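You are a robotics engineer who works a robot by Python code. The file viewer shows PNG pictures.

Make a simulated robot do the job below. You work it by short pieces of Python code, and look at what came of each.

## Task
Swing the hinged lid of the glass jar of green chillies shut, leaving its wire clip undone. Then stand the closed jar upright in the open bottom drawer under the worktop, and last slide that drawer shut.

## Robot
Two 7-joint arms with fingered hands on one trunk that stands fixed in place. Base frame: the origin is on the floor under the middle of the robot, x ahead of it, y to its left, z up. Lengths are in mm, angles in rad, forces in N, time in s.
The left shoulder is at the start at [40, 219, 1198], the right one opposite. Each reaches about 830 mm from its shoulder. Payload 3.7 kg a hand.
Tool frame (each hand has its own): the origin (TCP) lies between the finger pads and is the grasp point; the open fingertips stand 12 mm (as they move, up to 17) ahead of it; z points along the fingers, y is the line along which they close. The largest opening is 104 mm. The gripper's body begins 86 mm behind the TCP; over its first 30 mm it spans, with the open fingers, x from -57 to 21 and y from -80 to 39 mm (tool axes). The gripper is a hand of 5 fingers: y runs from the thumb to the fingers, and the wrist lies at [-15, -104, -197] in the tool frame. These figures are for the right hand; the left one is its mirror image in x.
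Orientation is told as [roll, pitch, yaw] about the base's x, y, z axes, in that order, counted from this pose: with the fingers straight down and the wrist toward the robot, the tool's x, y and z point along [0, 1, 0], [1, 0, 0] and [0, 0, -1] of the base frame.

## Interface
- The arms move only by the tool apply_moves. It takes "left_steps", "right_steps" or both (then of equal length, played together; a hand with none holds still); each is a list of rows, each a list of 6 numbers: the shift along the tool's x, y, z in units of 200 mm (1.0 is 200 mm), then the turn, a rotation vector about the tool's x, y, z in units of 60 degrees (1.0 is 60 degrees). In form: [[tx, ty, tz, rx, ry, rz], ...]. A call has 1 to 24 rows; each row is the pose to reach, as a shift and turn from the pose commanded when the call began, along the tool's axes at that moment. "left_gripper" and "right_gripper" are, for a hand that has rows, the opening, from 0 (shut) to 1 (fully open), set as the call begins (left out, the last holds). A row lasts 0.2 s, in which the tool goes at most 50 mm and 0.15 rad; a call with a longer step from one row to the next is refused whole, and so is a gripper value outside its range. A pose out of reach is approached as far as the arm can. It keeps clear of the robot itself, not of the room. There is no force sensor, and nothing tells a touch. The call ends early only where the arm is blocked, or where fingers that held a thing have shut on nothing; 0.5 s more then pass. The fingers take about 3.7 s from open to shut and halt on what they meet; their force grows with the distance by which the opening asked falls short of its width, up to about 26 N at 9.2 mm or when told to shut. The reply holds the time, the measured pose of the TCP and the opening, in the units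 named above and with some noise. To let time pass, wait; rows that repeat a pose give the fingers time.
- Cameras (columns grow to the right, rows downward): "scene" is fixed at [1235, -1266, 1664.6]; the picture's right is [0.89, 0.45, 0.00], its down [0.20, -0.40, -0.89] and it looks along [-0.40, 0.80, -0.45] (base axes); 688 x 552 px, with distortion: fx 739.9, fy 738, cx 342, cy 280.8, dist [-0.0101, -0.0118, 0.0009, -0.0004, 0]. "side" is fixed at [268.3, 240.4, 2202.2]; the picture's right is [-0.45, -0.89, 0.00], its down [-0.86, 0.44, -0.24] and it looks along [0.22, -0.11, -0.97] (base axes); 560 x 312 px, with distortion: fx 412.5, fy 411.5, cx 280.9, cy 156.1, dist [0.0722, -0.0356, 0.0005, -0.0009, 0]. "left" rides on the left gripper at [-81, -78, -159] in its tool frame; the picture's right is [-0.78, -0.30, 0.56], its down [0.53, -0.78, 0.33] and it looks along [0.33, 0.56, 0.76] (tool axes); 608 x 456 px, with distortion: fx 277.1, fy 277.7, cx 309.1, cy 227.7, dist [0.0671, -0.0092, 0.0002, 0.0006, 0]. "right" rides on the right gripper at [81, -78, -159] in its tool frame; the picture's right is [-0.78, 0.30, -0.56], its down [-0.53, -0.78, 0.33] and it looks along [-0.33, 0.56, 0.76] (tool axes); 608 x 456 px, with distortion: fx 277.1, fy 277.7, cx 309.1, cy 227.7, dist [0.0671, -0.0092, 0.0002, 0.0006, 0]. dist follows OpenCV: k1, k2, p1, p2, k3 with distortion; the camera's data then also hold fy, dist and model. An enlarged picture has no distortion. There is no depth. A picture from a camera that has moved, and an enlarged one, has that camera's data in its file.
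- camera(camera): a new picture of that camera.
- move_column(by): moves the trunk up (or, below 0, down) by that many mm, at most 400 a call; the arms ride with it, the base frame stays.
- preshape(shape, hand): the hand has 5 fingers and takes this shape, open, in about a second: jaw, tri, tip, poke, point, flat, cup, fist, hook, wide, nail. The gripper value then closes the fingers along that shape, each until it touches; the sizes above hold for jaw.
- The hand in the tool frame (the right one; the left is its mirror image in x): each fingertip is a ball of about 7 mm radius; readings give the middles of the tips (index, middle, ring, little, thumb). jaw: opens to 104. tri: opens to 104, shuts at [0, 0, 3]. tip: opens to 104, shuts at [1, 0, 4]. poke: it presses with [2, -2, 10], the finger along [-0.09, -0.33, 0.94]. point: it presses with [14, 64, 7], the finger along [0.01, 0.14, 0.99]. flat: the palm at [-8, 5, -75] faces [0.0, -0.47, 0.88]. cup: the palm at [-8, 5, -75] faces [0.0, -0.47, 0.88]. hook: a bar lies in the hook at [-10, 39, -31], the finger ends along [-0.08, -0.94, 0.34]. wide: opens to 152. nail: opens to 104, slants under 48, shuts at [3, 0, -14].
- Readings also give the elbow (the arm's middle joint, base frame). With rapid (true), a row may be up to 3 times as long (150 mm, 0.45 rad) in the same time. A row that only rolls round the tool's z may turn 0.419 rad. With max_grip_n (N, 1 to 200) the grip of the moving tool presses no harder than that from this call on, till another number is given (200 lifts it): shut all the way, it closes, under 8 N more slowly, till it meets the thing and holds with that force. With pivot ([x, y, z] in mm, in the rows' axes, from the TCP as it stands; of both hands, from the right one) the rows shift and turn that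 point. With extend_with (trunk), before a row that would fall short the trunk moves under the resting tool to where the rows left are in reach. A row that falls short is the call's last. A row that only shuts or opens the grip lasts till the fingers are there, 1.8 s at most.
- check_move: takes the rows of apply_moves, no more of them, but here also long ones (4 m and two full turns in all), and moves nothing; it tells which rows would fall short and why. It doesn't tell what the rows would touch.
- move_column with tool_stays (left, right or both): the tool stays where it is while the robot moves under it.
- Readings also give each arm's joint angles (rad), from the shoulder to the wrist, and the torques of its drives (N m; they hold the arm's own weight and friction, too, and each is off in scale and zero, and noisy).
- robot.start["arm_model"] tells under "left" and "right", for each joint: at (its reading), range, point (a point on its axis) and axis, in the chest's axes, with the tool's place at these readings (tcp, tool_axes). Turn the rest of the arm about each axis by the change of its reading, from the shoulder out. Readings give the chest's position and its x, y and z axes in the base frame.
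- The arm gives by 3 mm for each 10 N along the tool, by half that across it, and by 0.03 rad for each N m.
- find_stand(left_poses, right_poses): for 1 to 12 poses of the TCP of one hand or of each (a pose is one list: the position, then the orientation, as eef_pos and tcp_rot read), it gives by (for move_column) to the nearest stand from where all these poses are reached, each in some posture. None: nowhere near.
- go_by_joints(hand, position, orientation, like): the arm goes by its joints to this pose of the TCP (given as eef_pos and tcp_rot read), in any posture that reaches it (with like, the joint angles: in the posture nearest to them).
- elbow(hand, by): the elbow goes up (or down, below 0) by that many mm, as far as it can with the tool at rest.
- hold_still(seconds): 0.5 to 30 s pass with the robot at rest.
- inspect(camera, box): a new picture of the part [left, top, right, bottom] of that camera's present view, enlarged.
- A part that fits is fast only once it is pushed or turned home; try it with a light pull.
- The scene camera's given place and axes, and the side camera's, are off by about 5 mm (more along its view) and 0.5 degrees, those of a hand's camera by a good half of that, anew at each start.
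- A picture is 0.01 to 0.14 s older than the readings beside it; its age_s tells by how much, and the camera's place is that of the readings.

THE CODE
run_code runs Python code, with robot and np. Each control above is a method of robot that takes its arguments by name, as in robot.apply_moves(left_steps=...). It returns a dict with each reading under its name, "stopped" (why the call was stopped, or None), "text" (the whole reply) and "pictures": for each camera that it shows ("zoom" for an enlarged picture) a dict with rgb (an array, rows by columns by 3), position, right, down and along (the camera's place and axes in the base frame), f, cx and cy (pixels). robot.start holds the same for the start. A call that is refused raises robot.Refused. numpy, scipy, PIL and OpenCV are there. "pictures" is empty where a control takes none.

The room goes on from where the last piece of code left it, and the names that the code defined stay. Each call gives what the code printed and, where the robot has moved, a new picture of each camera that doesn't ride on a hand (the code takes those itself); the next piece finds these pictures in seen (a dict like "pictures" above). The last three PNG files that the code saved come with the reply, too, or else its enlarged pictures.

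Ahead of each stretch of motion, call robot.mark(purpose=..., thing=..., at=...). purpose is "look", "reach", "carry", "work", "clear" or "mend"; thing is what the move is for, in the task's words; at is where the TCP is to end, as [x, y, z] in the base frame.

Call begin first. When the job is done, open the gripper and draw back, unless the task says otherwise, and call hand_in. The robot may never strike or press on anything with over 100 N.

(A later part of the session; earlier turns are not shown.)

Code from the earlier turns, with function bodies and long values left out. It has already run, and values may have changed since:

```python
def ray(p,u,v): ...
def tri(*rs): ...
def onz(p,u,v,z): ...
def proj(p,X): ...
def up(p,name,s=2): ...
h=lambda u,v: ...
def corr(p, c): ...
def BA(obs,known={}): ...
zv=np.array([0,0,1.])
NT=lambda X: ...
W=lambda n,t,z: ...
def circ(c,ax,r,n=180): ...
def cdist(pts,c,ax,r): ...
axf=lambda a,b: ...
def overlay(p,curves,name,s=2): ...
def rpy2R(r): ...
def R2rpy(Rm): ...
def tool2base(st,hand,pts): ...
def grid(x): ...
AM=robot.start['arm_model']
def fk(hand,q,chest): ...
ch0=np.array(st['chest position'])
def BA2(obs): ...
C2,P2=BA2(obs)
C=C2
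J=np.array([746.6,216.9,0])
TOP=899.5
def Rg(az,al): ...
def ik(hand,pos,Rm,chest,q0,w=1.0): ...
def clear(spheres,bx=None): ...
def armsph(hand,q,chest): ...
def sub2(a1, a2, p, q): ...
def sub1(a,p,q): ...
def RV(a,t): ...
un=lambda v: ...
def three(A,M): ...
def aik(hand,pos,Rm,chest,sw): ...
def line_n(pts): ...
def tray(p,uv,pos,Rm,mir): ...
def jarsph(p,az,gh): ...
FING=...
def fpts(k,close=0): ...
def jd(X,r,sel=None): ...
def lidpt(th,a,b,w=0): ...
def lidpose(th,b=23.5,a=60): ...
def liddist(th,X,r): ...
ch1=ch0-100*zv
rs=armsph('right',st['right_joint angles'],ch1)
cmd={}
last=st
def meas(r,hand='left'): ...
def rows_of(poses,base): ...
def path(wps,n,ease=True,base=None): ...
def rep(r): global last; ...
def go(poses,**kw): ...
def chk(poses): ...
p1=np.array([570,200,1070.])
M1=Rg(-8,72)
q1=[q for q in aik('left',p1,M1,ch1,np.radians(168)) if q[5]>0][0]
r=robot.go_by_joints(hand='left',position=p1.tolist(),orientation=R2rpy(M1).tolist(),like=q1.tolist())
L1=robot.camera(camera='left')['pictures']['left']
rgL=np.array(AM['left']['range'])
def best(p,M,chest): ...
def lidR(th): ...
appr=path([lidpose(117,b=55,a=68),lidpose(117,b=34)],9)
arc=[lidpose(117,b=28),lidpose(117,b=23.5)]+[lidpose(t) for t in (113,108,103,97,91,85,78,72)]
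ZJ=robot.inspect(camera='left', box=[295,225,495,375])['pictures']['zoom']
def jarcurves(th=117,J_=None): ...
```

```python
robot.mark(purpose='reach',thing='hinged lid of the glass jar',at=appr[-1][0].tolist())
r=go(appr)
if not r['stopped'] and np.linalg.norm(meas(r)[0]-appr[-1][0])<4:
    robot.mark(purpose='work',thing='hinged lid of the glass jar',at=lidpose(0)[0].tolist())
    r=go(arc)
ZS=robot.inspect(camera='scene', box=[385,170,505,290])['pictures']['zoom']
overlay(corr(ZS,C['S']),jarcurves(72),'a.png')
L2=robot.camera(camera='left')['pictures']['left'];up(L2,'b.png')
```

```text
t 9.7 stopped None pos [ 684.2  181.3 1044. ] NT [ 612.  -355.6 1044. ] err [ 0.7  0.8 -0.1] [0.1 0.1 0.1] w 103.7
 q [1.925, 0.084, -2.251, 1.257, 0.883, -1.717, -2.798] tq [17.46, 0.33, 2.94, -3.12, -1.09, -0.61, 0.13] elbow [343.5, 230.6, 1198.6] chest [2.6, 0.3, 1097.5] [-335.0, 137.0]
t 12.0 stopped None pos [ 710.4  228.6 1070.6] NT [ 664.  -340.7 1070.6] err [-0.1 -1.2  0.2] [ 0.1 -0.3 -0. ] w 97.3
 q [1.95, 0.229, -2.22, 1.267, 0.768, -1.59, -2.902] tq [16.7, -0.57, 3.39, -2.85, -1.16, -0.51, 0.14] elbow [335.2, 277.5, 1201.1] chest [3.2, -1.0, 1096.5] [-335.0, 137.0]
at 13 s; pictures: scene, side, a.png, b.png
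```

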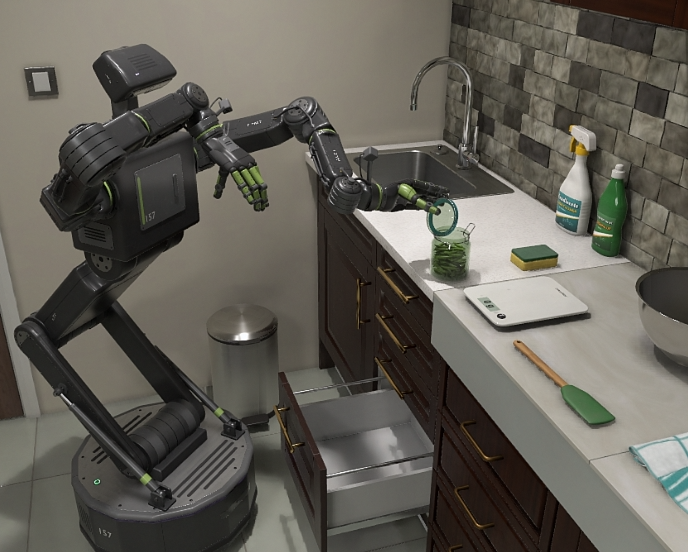

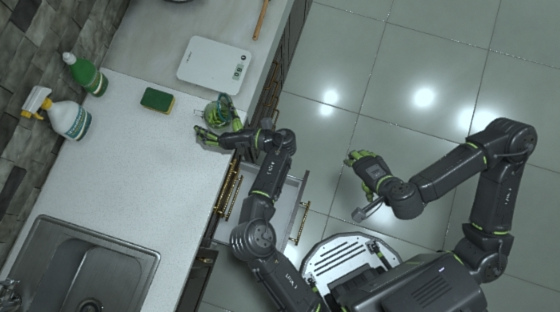

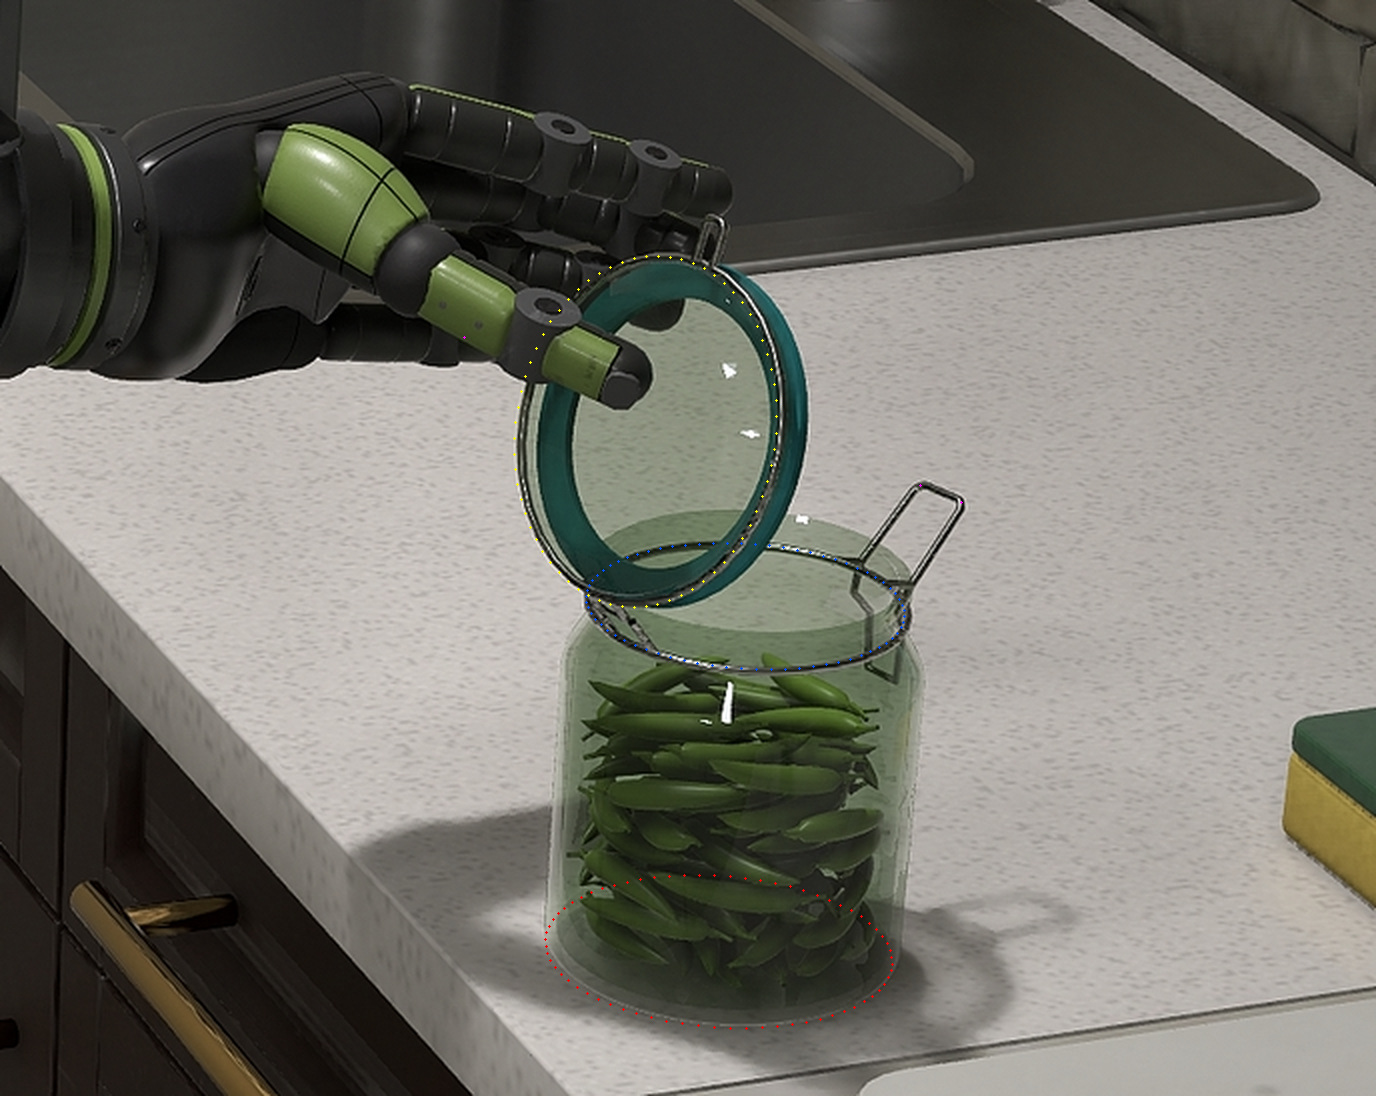

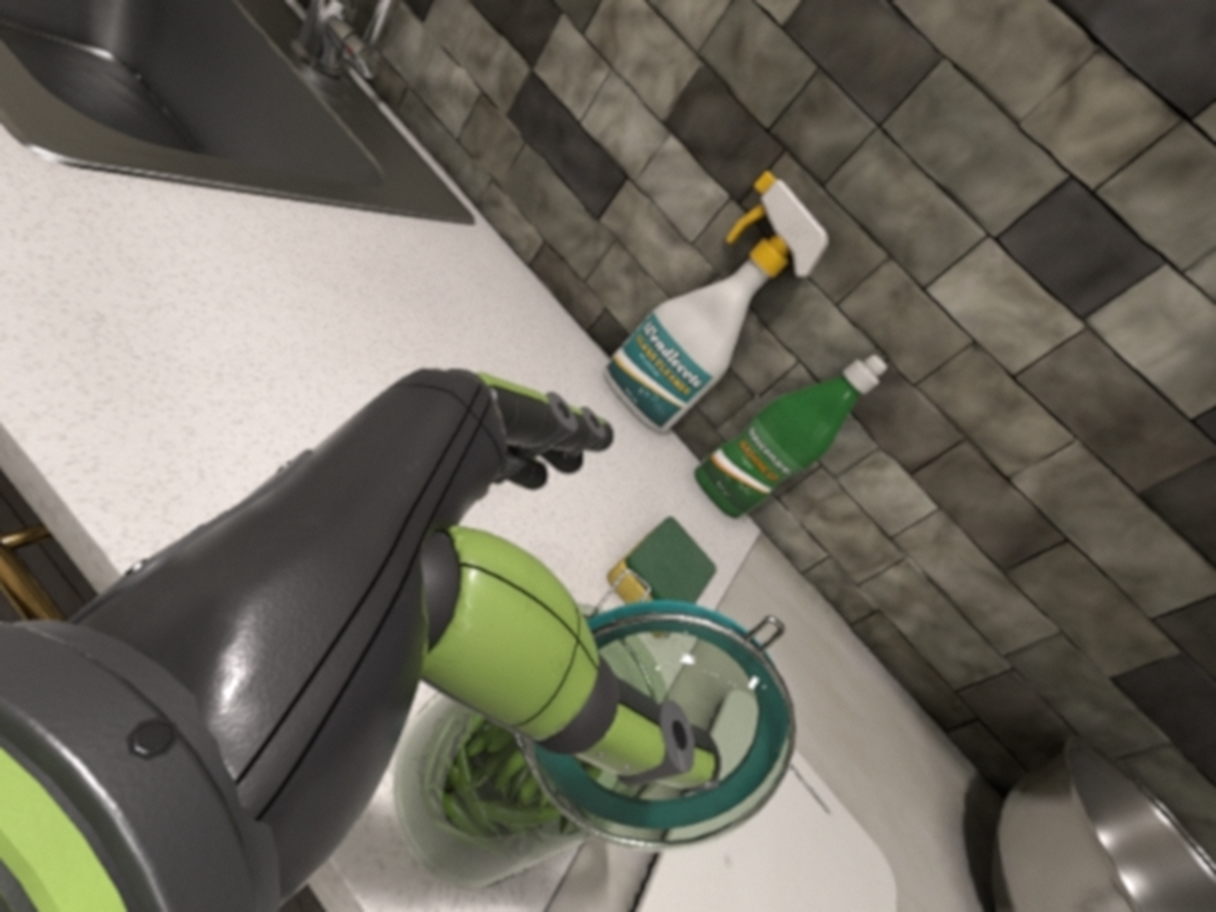

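```python
print(last['left_fingertips'])
arc2=[lidpose(t) for t in (68,61,53,45,37,29,21,14,8,4,1)]+[lidpose(0,b=23)]
chk(arc2)
r=go(arc2);print(r['left_fingertips'])
ZS=robot.inspect(camera='scene', box=[400,190,500,290])['pictures']['zoom']
overlay(corr(ZS,C['S']),jarcurves(0),'a.png')
L2=robot.camera(camera='left')['pictures']['left'];up(L2,'b.png')
ZR=robot.inspect(camera='right', box=[135,0,265,100])['pictures']['zoom'];up(ZR,'c.png')
```

```text
[[-5.4, 57.4, 2.9], [11.0, 59.0, 4.9], [28.2, 60.3, 0.0], [43.0, 56.8, -19.6], [-0.8, -58.6, 1.1]]
every row is in reach
left fingertips at the last pose, as now bent (base frame): [[742.0, 346.0, 1034.0], [739.0, 347.0, 1017.0], [731.0, 347.0, 1002.0], [710.0, 342.0, 992.0], [751.0, 230.0, 1029.0]]
t 18.1 stopped None pos [ 745.   287.7 1028.9] NT [ 730.2 -323.4 1028.9] err [ 0.9 -0.5 -0.2] [-0.1  0.   0.3] w 97.8
 q [1.874, 0.349, -2.276, 1.216, 0.637, -1.353, -2.897] tq [16.05, -1.26, 3.26, -2.97, -0.81, -0.33, -0.04] elbow [333.9, 313.4, 1174.4] chest [2.8, -1.0, 1096.5] [-335.0, 137.0]
[[-5.4, 57.4, 2.9], [11.0, 59.0, 4.9], [28.2, 60.3, 0.0], [43.0, 56.8, -19.6], [-1.7, -59.7, 1.0]]
at 20 s; pictures: scene, side, a.png, b.png, c.png
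```

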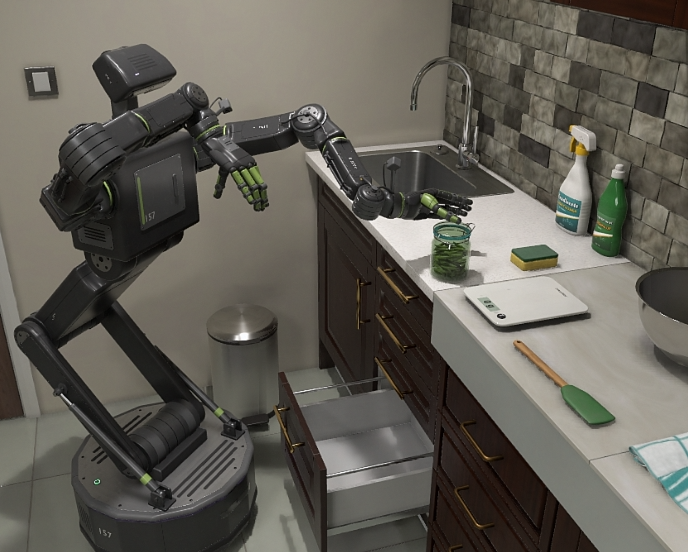

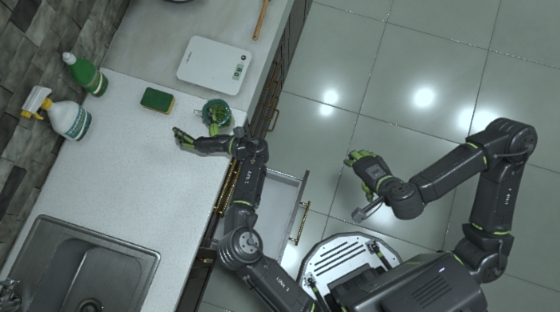

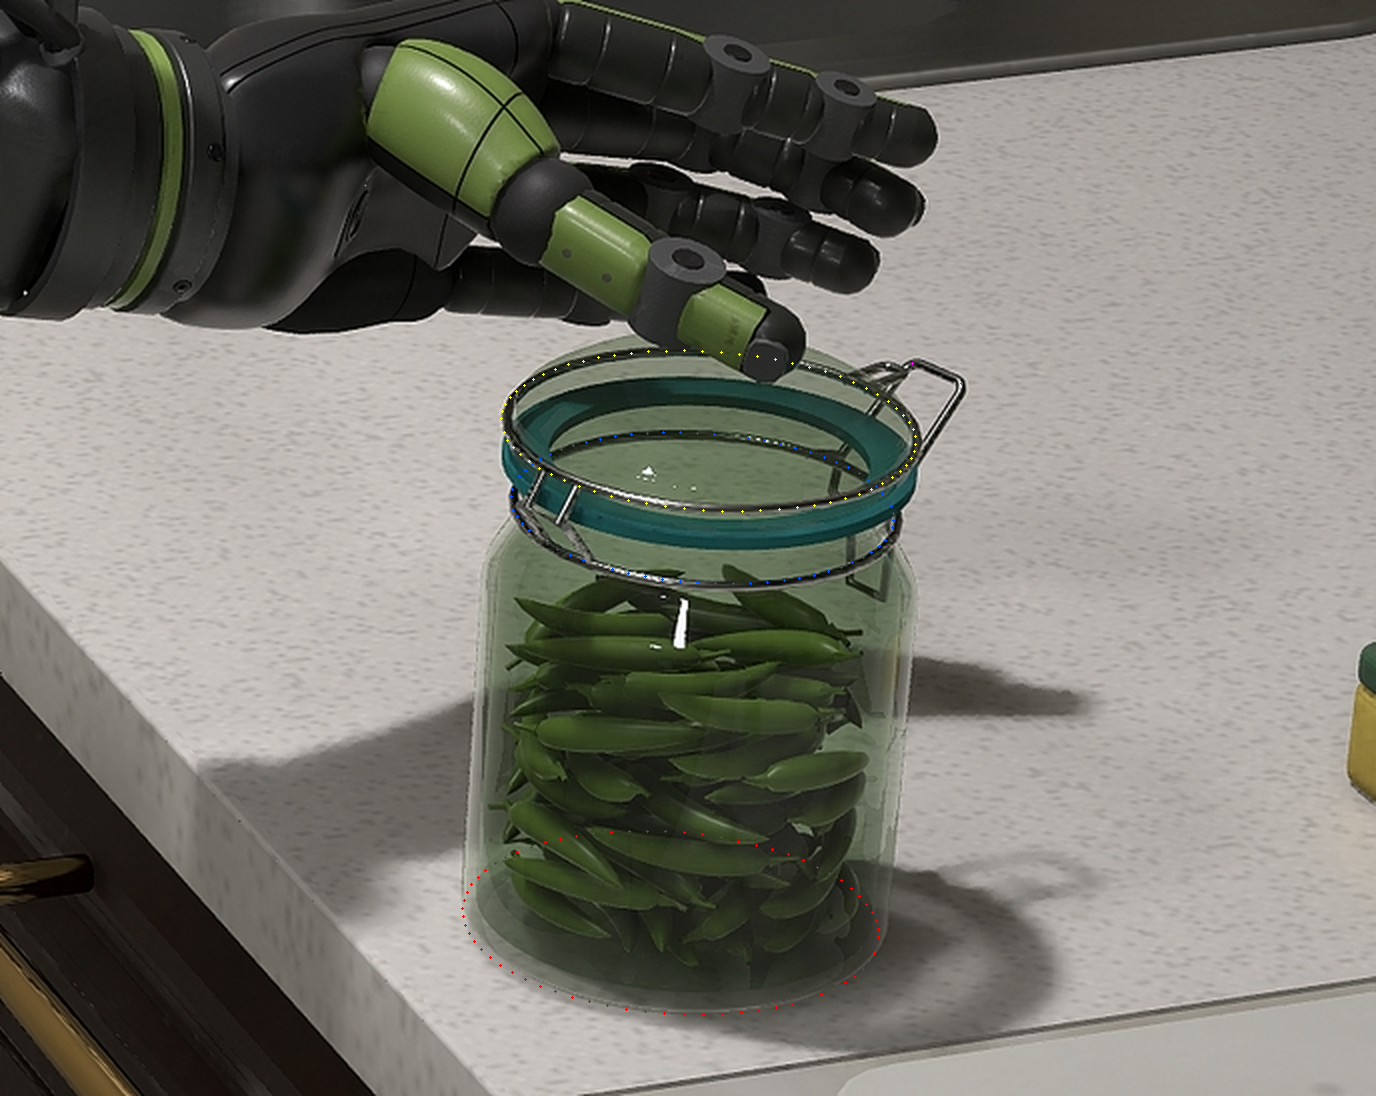

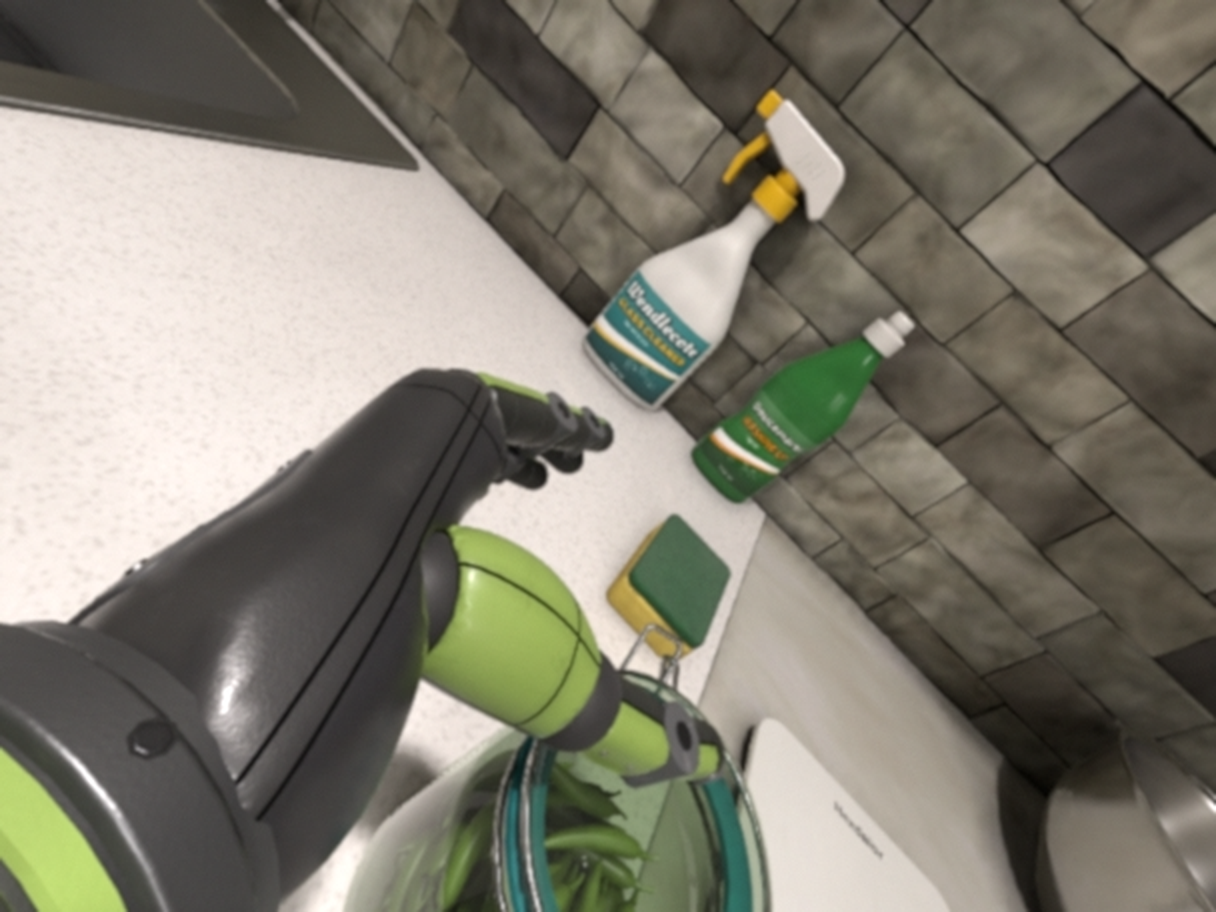

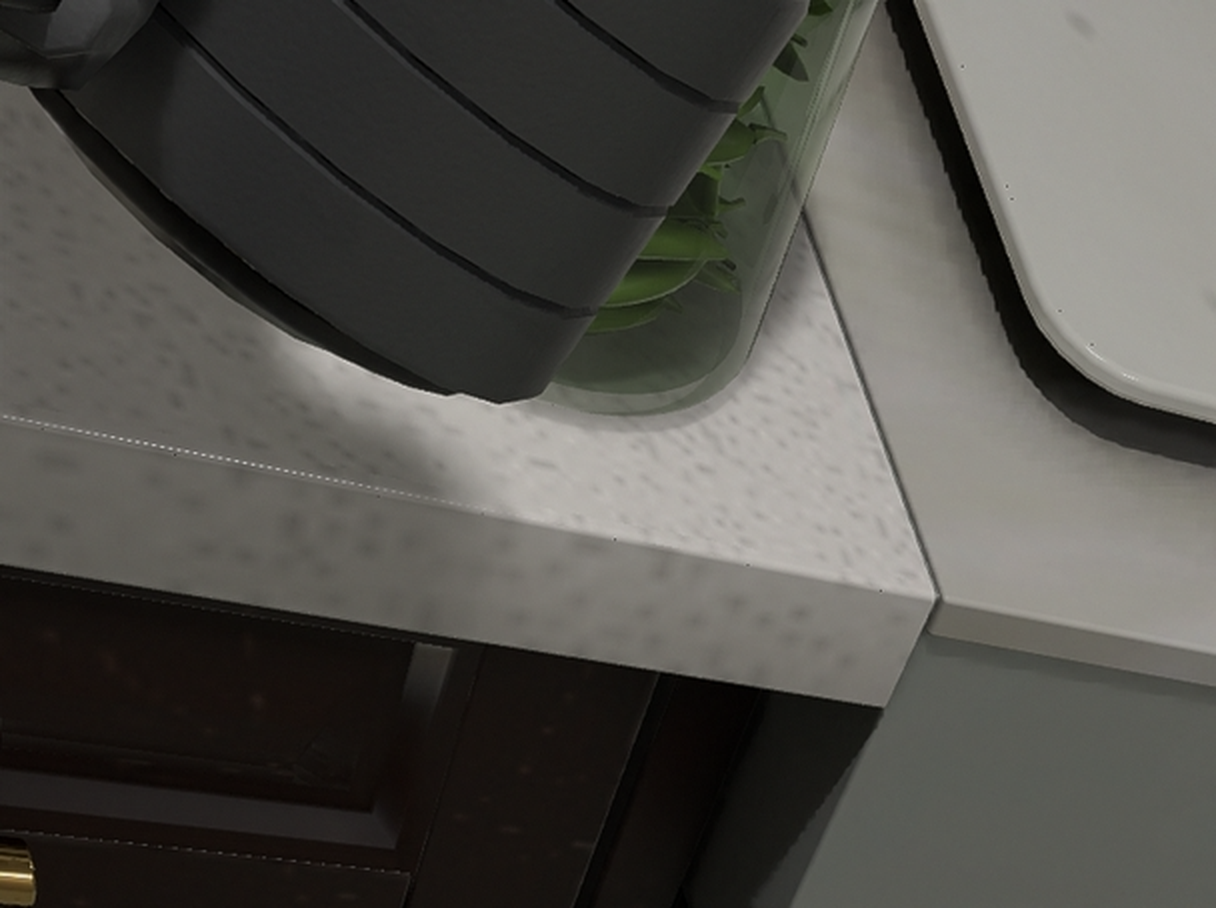

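```python
for al in (66,68):
  for gh in (60,65):
    for ff in (-3,1):
        M=Rg(0,al);o=np.array([-ff,0,gh]);s=''
        for k in FING:
            for c in np.arange(-6,30,.5):
                X,r_=fpts(k,c);X=X@M.T+o;d,x,pj=jd(X,r_)
                if d<0 or k=='palm':break
            s+=f' {k}: c{c:.1f} h{pj[1]:.0f} f{x[0]:.0f} lid{jd(X,r_,105)[0]:.0f} |' if k!='palm' else f' palm {d:.0f}'
        print(al,gh,ff,s)
ch=np.array([2.5,0,762.])
for al in (66,68):
    res=[]
    for az in range(-40,-71,-5):
      for n in range(500,580,10):
        for t in (-290,-300,-310):
          for sw in (35,40,45,50,55):
            for q in [q for q in aik('left',W(n,t,246),Rg(az,al),ch,np.radians(sw)) if q[5]<0]:
                if q[3]<.6 or q[2]<-2.45: continue
                res.append((clear(armsph('left',q,ch)+jarsph(W(n,t,246),az,63)),az,n,t,sw,tuple(q.round(2).tolist())))
    res.sort(reverse=True)
    print(al);[print('  ',r_) for r_ in res[:6]]
AZ,AL,GH=4,66,63
Mg=Rg(AZ,AL);fv=axf(np.radians(AZ),0);yv=Mg[:,1]
pg=J+zv*(TOP+GH)+0*fv+1*yv
p0,M0=cmd['left']
lift=path([(p0+zv*14-fv*6-yv*8,M0),(pg-fv*40+zv*70,Rg(AZ,72))],8)
down=path([(pg-fv*24+zv*22,Rg(AZ,67)),(pg,Mg)],10,base=lift[-1])
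for i,(p,M) in enumerate(lift+down):
    print(i,p.round(),{k:round(jd(fpts(k,0 if i<8 else -14)[0]@M.T+p-J-zv*TOP,fpts(k)[1])[0]) for k in FING},best(p,M,ch1)[0])
chk(lift+down+[(pg+zv*10,Mg),(pg+zv*20,Mg),(pg+zv*30,Mg)])
```

```text
66 60 -3  idx: c-3.0 h79 f-23 lid14 | mid: c7.5 h48 f3 lid35 | ring: c8.5 h34 f-8 lid51 | lit: c16.0 h29 f-32 lid65 | th: c1.5 h72 f-23 lid15 | palm 14
66 60 1  idx: c0.0 h77 f-22 lid16 | mid: c7.5 h48 f-1 lid38 | ring: c9.5 h34 f-12 lid53 | lit: c19.5 h29 f-36 lid66 | th: c4.0 h70 f-22 lid18 | palm 18
66 65 -3  idx: c-2.0 h79 f-16 lid11 | mid: c7.5 h53 f3 lid32 | ring: c8.5 h39 f-8 lid47 | lit: c16.0 h33 f-32 lid61 | th: c1.5 h77 f-23 lid13 | palm 13
66 65 1  idx: c0.0 h79 f-18 lid13 | mid: c7.5 h53 f-1 lid35 | ring: c9.0 h39 f-12 lid49 | lit: c19.5 h33 f-36 lid62 | th: c4.0 h75 f-22 lid15 | palm 17
68 60 -3  idx: c-2.5 h78 f-22 lid16 | mid: c7.5 h48 f3 lid37 | ring: c8.5 h34 f-7 lid53 | lit: c15.5 h27 f-31 lid67 | th: c2.0 h71 f-23 lid17 | palm 16
68 60 1  idx: c0.0 h75 f-21 lid17 | mid: c7.5 h48 f-1 lid39 | ring: c9.0 h34 f-11 lid55 | lit: c18.5 h27 f-35 lid68 | th: c4.5 h69 f-22 lid19 | palm 20
68 65 -3  idx: c-2.0 h79 f-17 lid12 | mid: c7.5 h53 f3 lid34 | ring: c8.5 h39 f-7 lid49 | lit: c15.5 h32 f-31 lid62 | th: c2.0 h76 f-23 lid14 | palm 15
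68 65 1  idx: c0.5 h79 f-19 lid14 | mid: c7.5 h53 f-1 lid36 | ring: c9.0 h39 f-11 lid51 | lit: c18.5 h32 f-35 lid64 | th: c4.5 h74 f-22 lid16 | palm 19
66
   ((20, 'jar', 'rwall'), -45, 570, -310, 45, (0.93, 0.29, -2.34, 0.7, -0.71, -0.79, -2.09))
   ((20, 'jar', 'rwall'), -45, 570, -310, 40, (0.95, 0.26, -2.43, 0.7, -0.66, -0.81, -2.06))
   ((20, 'jar', 'rwall'), -45, 560, -310, 45, (0.94, 0.29, -2.36, 0.75, -0.68, -0.83, -2.13))
   ((20, 'jar', 'rwall'), -45, 560, -310, 40, (0.96, 0.27, -2.45, 0.75, -0.62, -0.85, -2.09))
   ((20, 'fore', 'lwall'), -45, 560, -310, 50, (0.91, 0.31, -2.27, 0.75, -0.73, -0.81, -2.16))
   ((19, 'fore', 'lwall'), -45, 570, -310, 50, (0.9, 0.3, -2.26, 0.7, -0.77, -0.77, -2.13))
68
   ((20, 'jar', 'rwall'), -45, 570, -310, 40, (0.92, 0.25, -2.42, 0.65, -0.7, -0.82, -2.0))
   ((20, 'jar', 'rwall'), -45, 560, -310, 40, (0.93, 0.26, -2.44, 0.71, -0.66, -0.86, -2.04))
   ((19, 'fore', 'lwall'), -45, 560, -310, 45, (0.91, 0.28, -2.35, 0.71, -0.72, -0.84, -2.07))
   ((18, 'fore', 'lwall'), -45, 570, -310, 45, (0.9, 0.27, -2.34, 0.65, -0.76, -0.81, -2.03))
   ((17, 'wrist', 'fwall'), -40, 570, -300, 45, (0.92, 0.28, -2.36, 0.74, -0.59, -0.89, -2.13))
   ((17, 'wrist', 'fwall'), -40, 570, -300, 40, (0.94, 0.26, -2.45, 0.74, -0.53, -0.9, -2.09))
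0 [ 743.  286. 1034.] {'idx': 74, 'mid': 78, 'ring': 77, 'lit': 72, 'th': 5, 'palm': 61} 0.16
1 [ 739.  281. 1043.] {'idx': 75, 'mid': 75, 'ring': 74, 'lit': 71, 'th': 13, 'palm': 63} 0.16
2 [ 734.  272. 1043.] {'idx': 69, 'mid': 66, 'ring': 65, 'lit': 68, 'th': 14, 'palm': 63} 0.15
3 [ 728.  260. 1042.] {'idx': 61, 'mid': 56, 'ring': 56, 'lit': 61, 'th': 13, 'palm': 65} 0.15
4 [ 721.  247. 1041.] {'idx': 51, 'mid': 45, 'ring': 46, 'lit': 54, 'th': 11, 'palm': 67} 0.15
5 [ 714.  232. 1038.] {'idx': 40, 'mid': 34, 'ring': 36, 'lit': 47, 'th': 15, 'palm': 70} 0.16
6 [ 709.  221. 1035.] {'idx': 32, 'mid': 26, 'ring': 30, 'lit': 45, 'th': 20, 'palm': 72} 0.16
7 [ 707.  215. 1032.] {'idx': 28, 'mid': 22, 'ring': 28, 'lit': 43, 'th': 24, 'palm': 74} 0.16
8 [ 707.  215. 1029.] {'idx': 35, 'mid': 33, 'ring': 40, 'lit': 51, 'th': 33, 'palm': 72} 0.16
9 [ 708.  215. 1021.] {'idx': 32, 'mid': 33, 'ring': 39, 'lit': 49, 'th': 30, 'palm': 69} 0.16
10 [ 711.  215. 1011.] {'idx': 28, 'mid': 34, 'ring': 36, 'lit': 47, 'th': 28, 'palm': 62} 0.16
11 [ 714.  216. 1001.] {'idx': 26, 'mid': 30, 'ring': 34, 'lit': 45, 'th': 28, 'palm': 55} 0.15
12 [719. 216. 992.] {'idx': 25, 'mid': 27, 'ring': 32, 'lit': 43, 'th': 26, 'palm': 47} 0.14
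13 [723. 216. 983.] {'idx': 24, 'mid': 26, 'ring': 30, 'lit': 40, 'th': 23, 'palm': 40} 0.12
14 [729. 217. 976.] {'idx': 19, 'mid': 24, 'ring': 28, 'lit': 37, 'th': 19, 'palm': 33} 0.1
15 [737. 217. 969.] {'idx': 14, 'mid': 23, 'ring': 25, 'lit': 32, 'th': 14, 'palm': 25} 0.1
16 [743. 218. 965.] {'idx': 10, 'mid': 22, 'ring': 24, 'lit': 29, 'th': 11, 'palm': 19} 0.08
17 [747. 218. 962.] {'idx': 8, 'mid': 22, 'ring': 23, 'lit': 28, 'th': 9, 'palm': 16} 0.07
every row is in reach
left fingertips at the last pose, as now bent (base frame): [[748.0, 276.0, 997.0], [742.0, 277.0, 981.0], [731.0, 277.0, 967.0], [708.0, 272.0, 961.0], [752.0, 162.0, 993.0]]
at 22 s; pictures: scene, side
```

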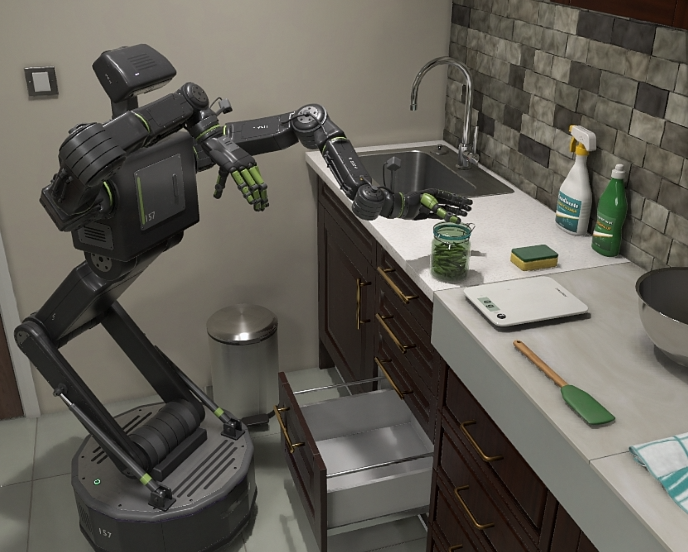

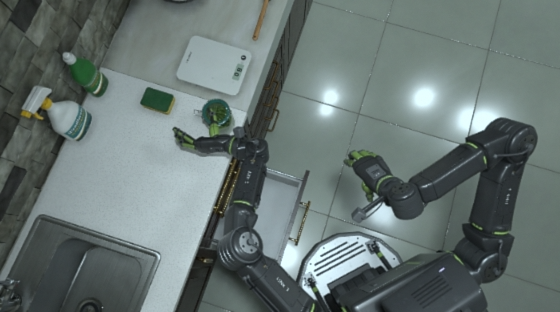

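```python
pg=J+zv*(TOP+GH)+1.5*yv
robot.mark(purpose='reach',thing='closed glass jar of green chillies',at=pg.tolist())
r=go(lift)
r=robot.preshape(shape='wide',hand='left');rep(r);print(r['left_fingertips'])
if not r['stopped'] and np.linalg.norm(meas(r)[0]-cmd['left'][0])<4 and r['left_gripper_width']>140:
    r=go(path([(pg-fv*24+zv*22,Rg(AZ,67)),(pg,Mg)],10),left_gripper=0.84);print(r['left_fingertips'])
ZS=robot.inspect(camera='scene', box=[385,195,485,295])['pictures']['zoom']
overlay(corr(ZS,C['S']),jarcurves(0),'a.png')
L2=robot.camera(camera='left')['pictures']['left'];overlay(corr(L2,C['L']),jarcurves(0),'b.png')
ZD=robot.inspect(camera='side', box=[190,90,270,140])['pictures']['zoom'];up(ZD,'c.png')
```

```text
t 24.6 stopped None pos [ 706.4  214.9 1033.2] NT [ 651.5 -347.5 1033.2] err [-0.2 -0.2  0.7] [ 0.2 -0.3  0.1] w 103.3
 q [1.925, 0.286, -2.215, 1.382, 0.719, -1.513, -2.906] tq [16.43, -1.28, 4.21, -3.23, -0.97, -0.53, 0.05] elbow [330.7, 292.0, 1192.8] chest [3.3, -1.2, 1096.5] [-335.0, 137.0]
t 25.5 stopped None pos [ 706.6  215.  1033.1] NT [ 651.7 -347.6 1033.1] err [-0.  -0.1  0.6] [ 0.2 -0.2  0. ] w 151.2
 q [1.925, 0.286, -2.215, 1.381, 0.719, -1.511, -2.908] tq [16.82, -0.83, 4.0, -3.0, -1.06, -0.62, 0.06] elbow [330.7, 292.0, 1192.8] chest [3.3, -1.1, 1096.5] [-335.0, 137.0]
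[[-6.0, 82.0, -14.3], [10.8, 81.8, -12.0], [28.4, 79.8, -13.0], [43.8, 73.3, -31.8], [-0.8, -82.8, -15.1]]
t 27.9 stopped None pos [747.9 219.4 962.2] NT [ 684.  -373.7  962.2] err [ 1.4  1.  -0.3] [-0.1  0.2  0.1] w 126.4
 q [1.765, 0.192, -2.232, 1.08, 0.77, -1.349, -3.021] tq [18.58, -0.98, 3.38, -2.68, -0.99, -0.53, 0.06] elbow [351.7, 263.4, 1143.8] chest [3.5, -1.1, 1096.6] [-335.0, 137.0]
[[-5.9, 71.0, -4.3], [10.8, 71.1, -3.0], [28.3, 71.6, -6.6], [43.3, 67.6, -26.3], [0.0, -71.2, -5.2]]
at 28 s; pictures: scene, side, a.png, b.png, c.png
```

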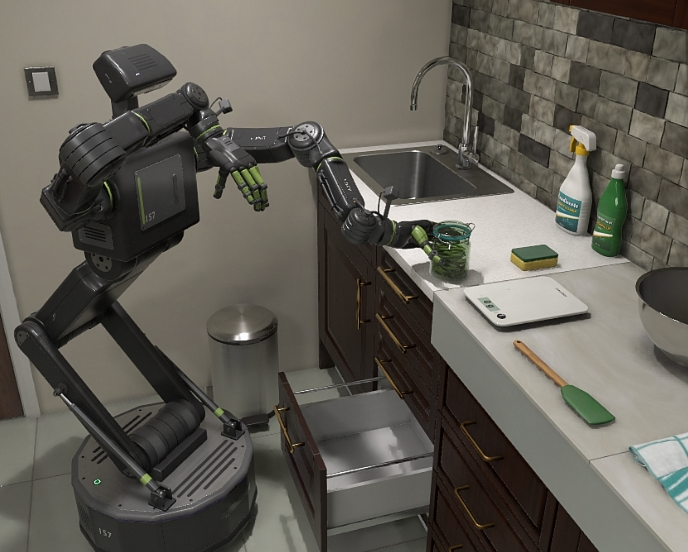

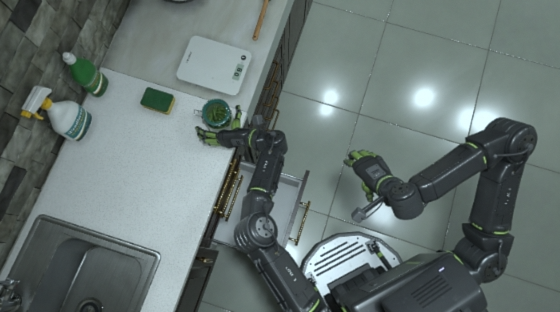

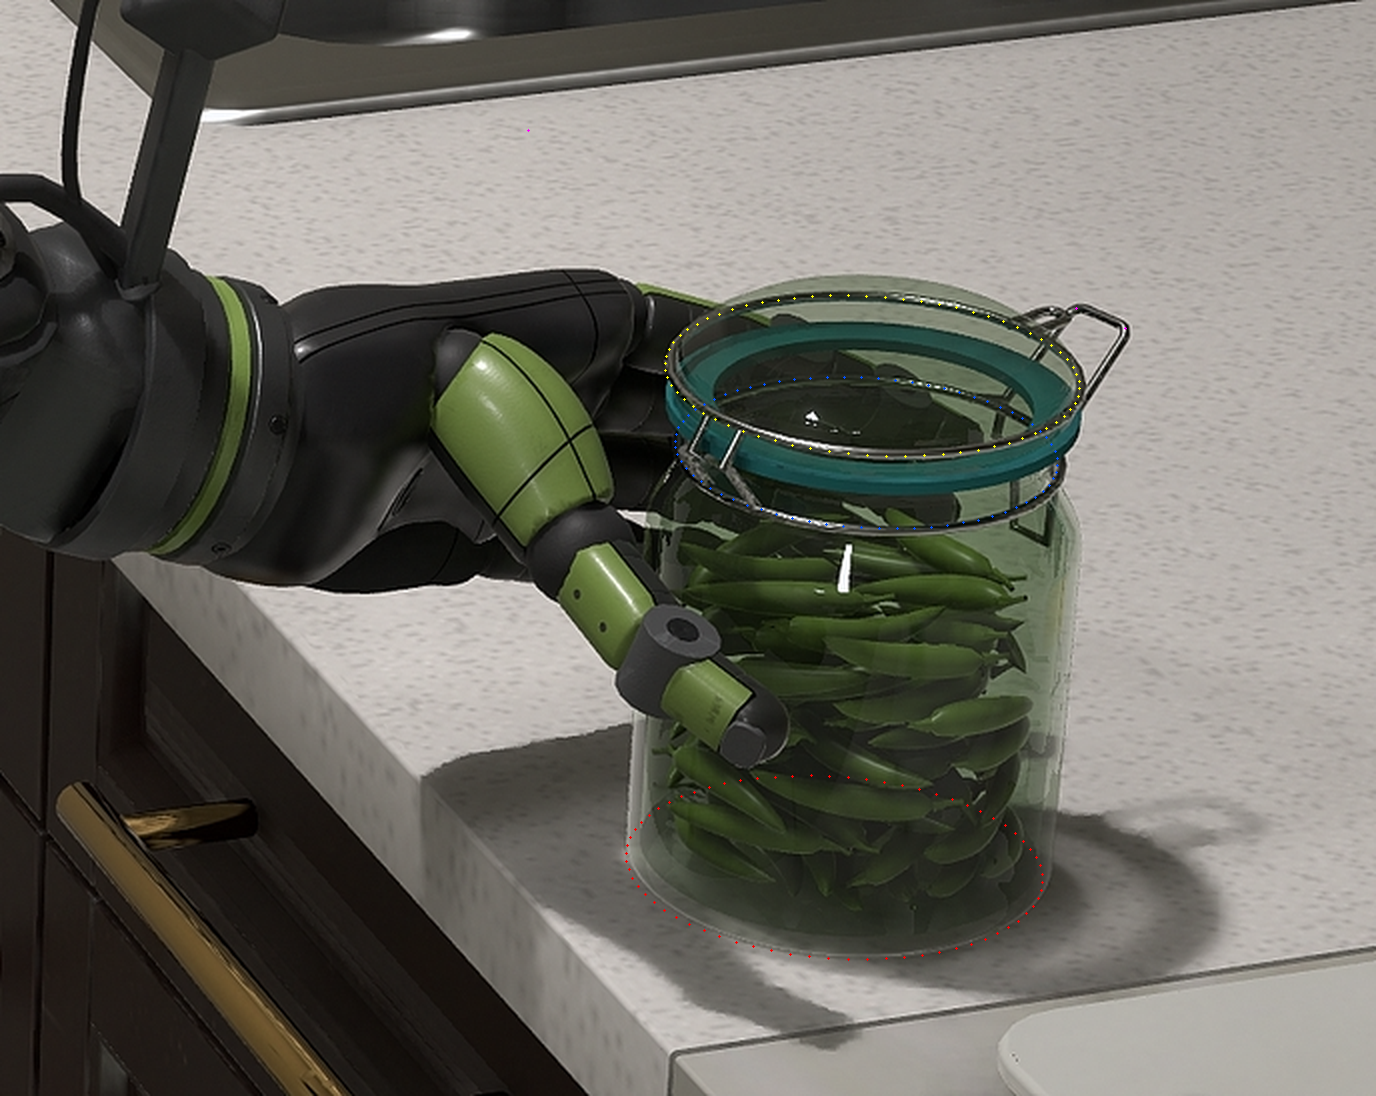

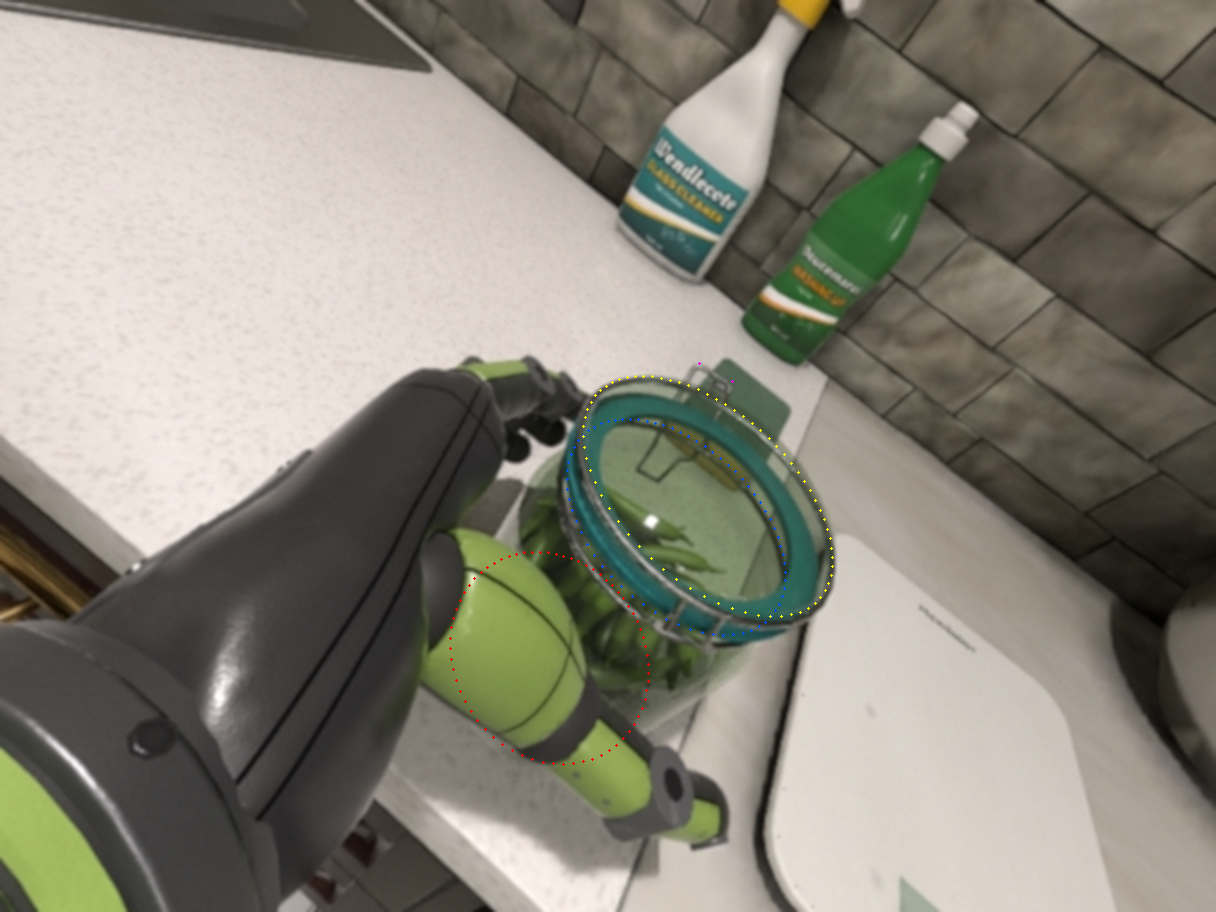

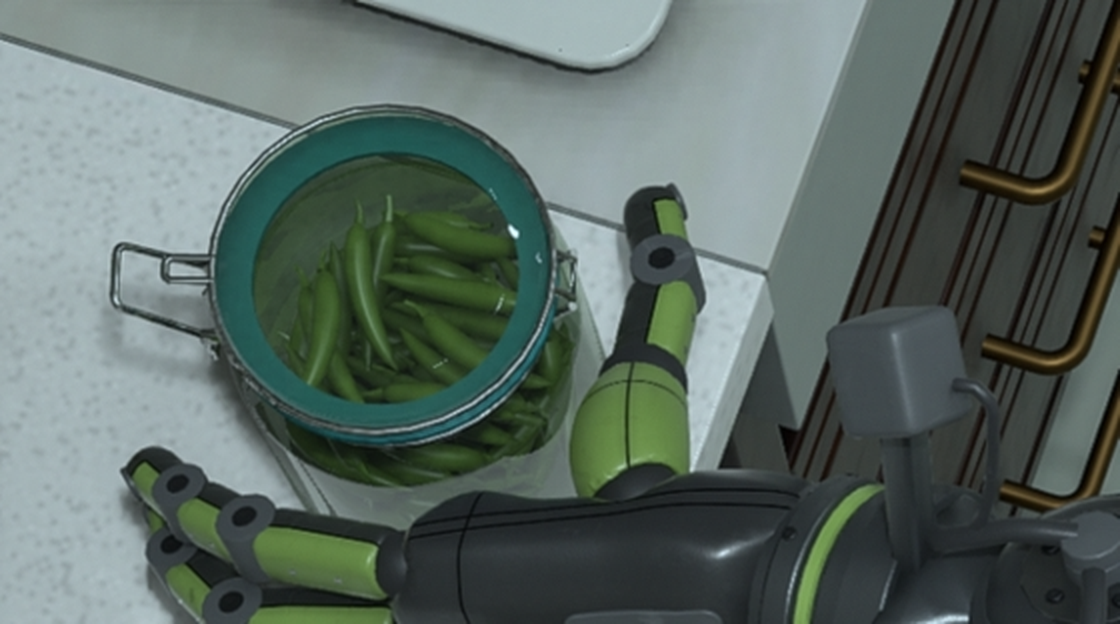

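```python
r=go([cmd['left']],left_gripper=0.48);print(r['left_fingertips'])
ZS=robot.inspect(camera='scene', box=[385,195,485,295])['pictures']['zoom']
overlay(corr(ZS,C['S']),jarcurves(0),'a.png')
rr=robot.camera(camera='left');Lg=rr['pictures']['left'];overlay(corr(Lg,C['L']),jarcurves(0),'b.png')
print(rr['text'])
ZD=robot.inspect(camera='side', box=[190,92,270,142])['pictures']['zoom'];overlay(corr(ZD,C['D']),jarcurves(0),'c.png')
```

```text
t 30.3 stopped None pos [747.4 219.3 962.2] NT [ 683.6 -373.4  962.2] err [ 0.9  0.9 -0.3] [0.2 0.2 0. ] w 84.3
 q [1.766, 0.194, -2.234, 1.086, 0.766, -1.351, -3.019] tq [18.12, 0.3, 2.88, -3.14, -0.8, -0.77, 0.15] elbow [350.3, 264.9, 1145.5] chest [3.5, -1.4, 1096.6] [-335.0, 137.0]
[[-6.3, 48.7, 4.6], [11.5, 47.8, 4.3], [28.6, 47.7, 0.4], [43.5, 45.7, -12.2], [-0.1, -49.2, 2.7]]
taken
at 30 s; pictures: scene, side, a.png, b.png, c.png
```

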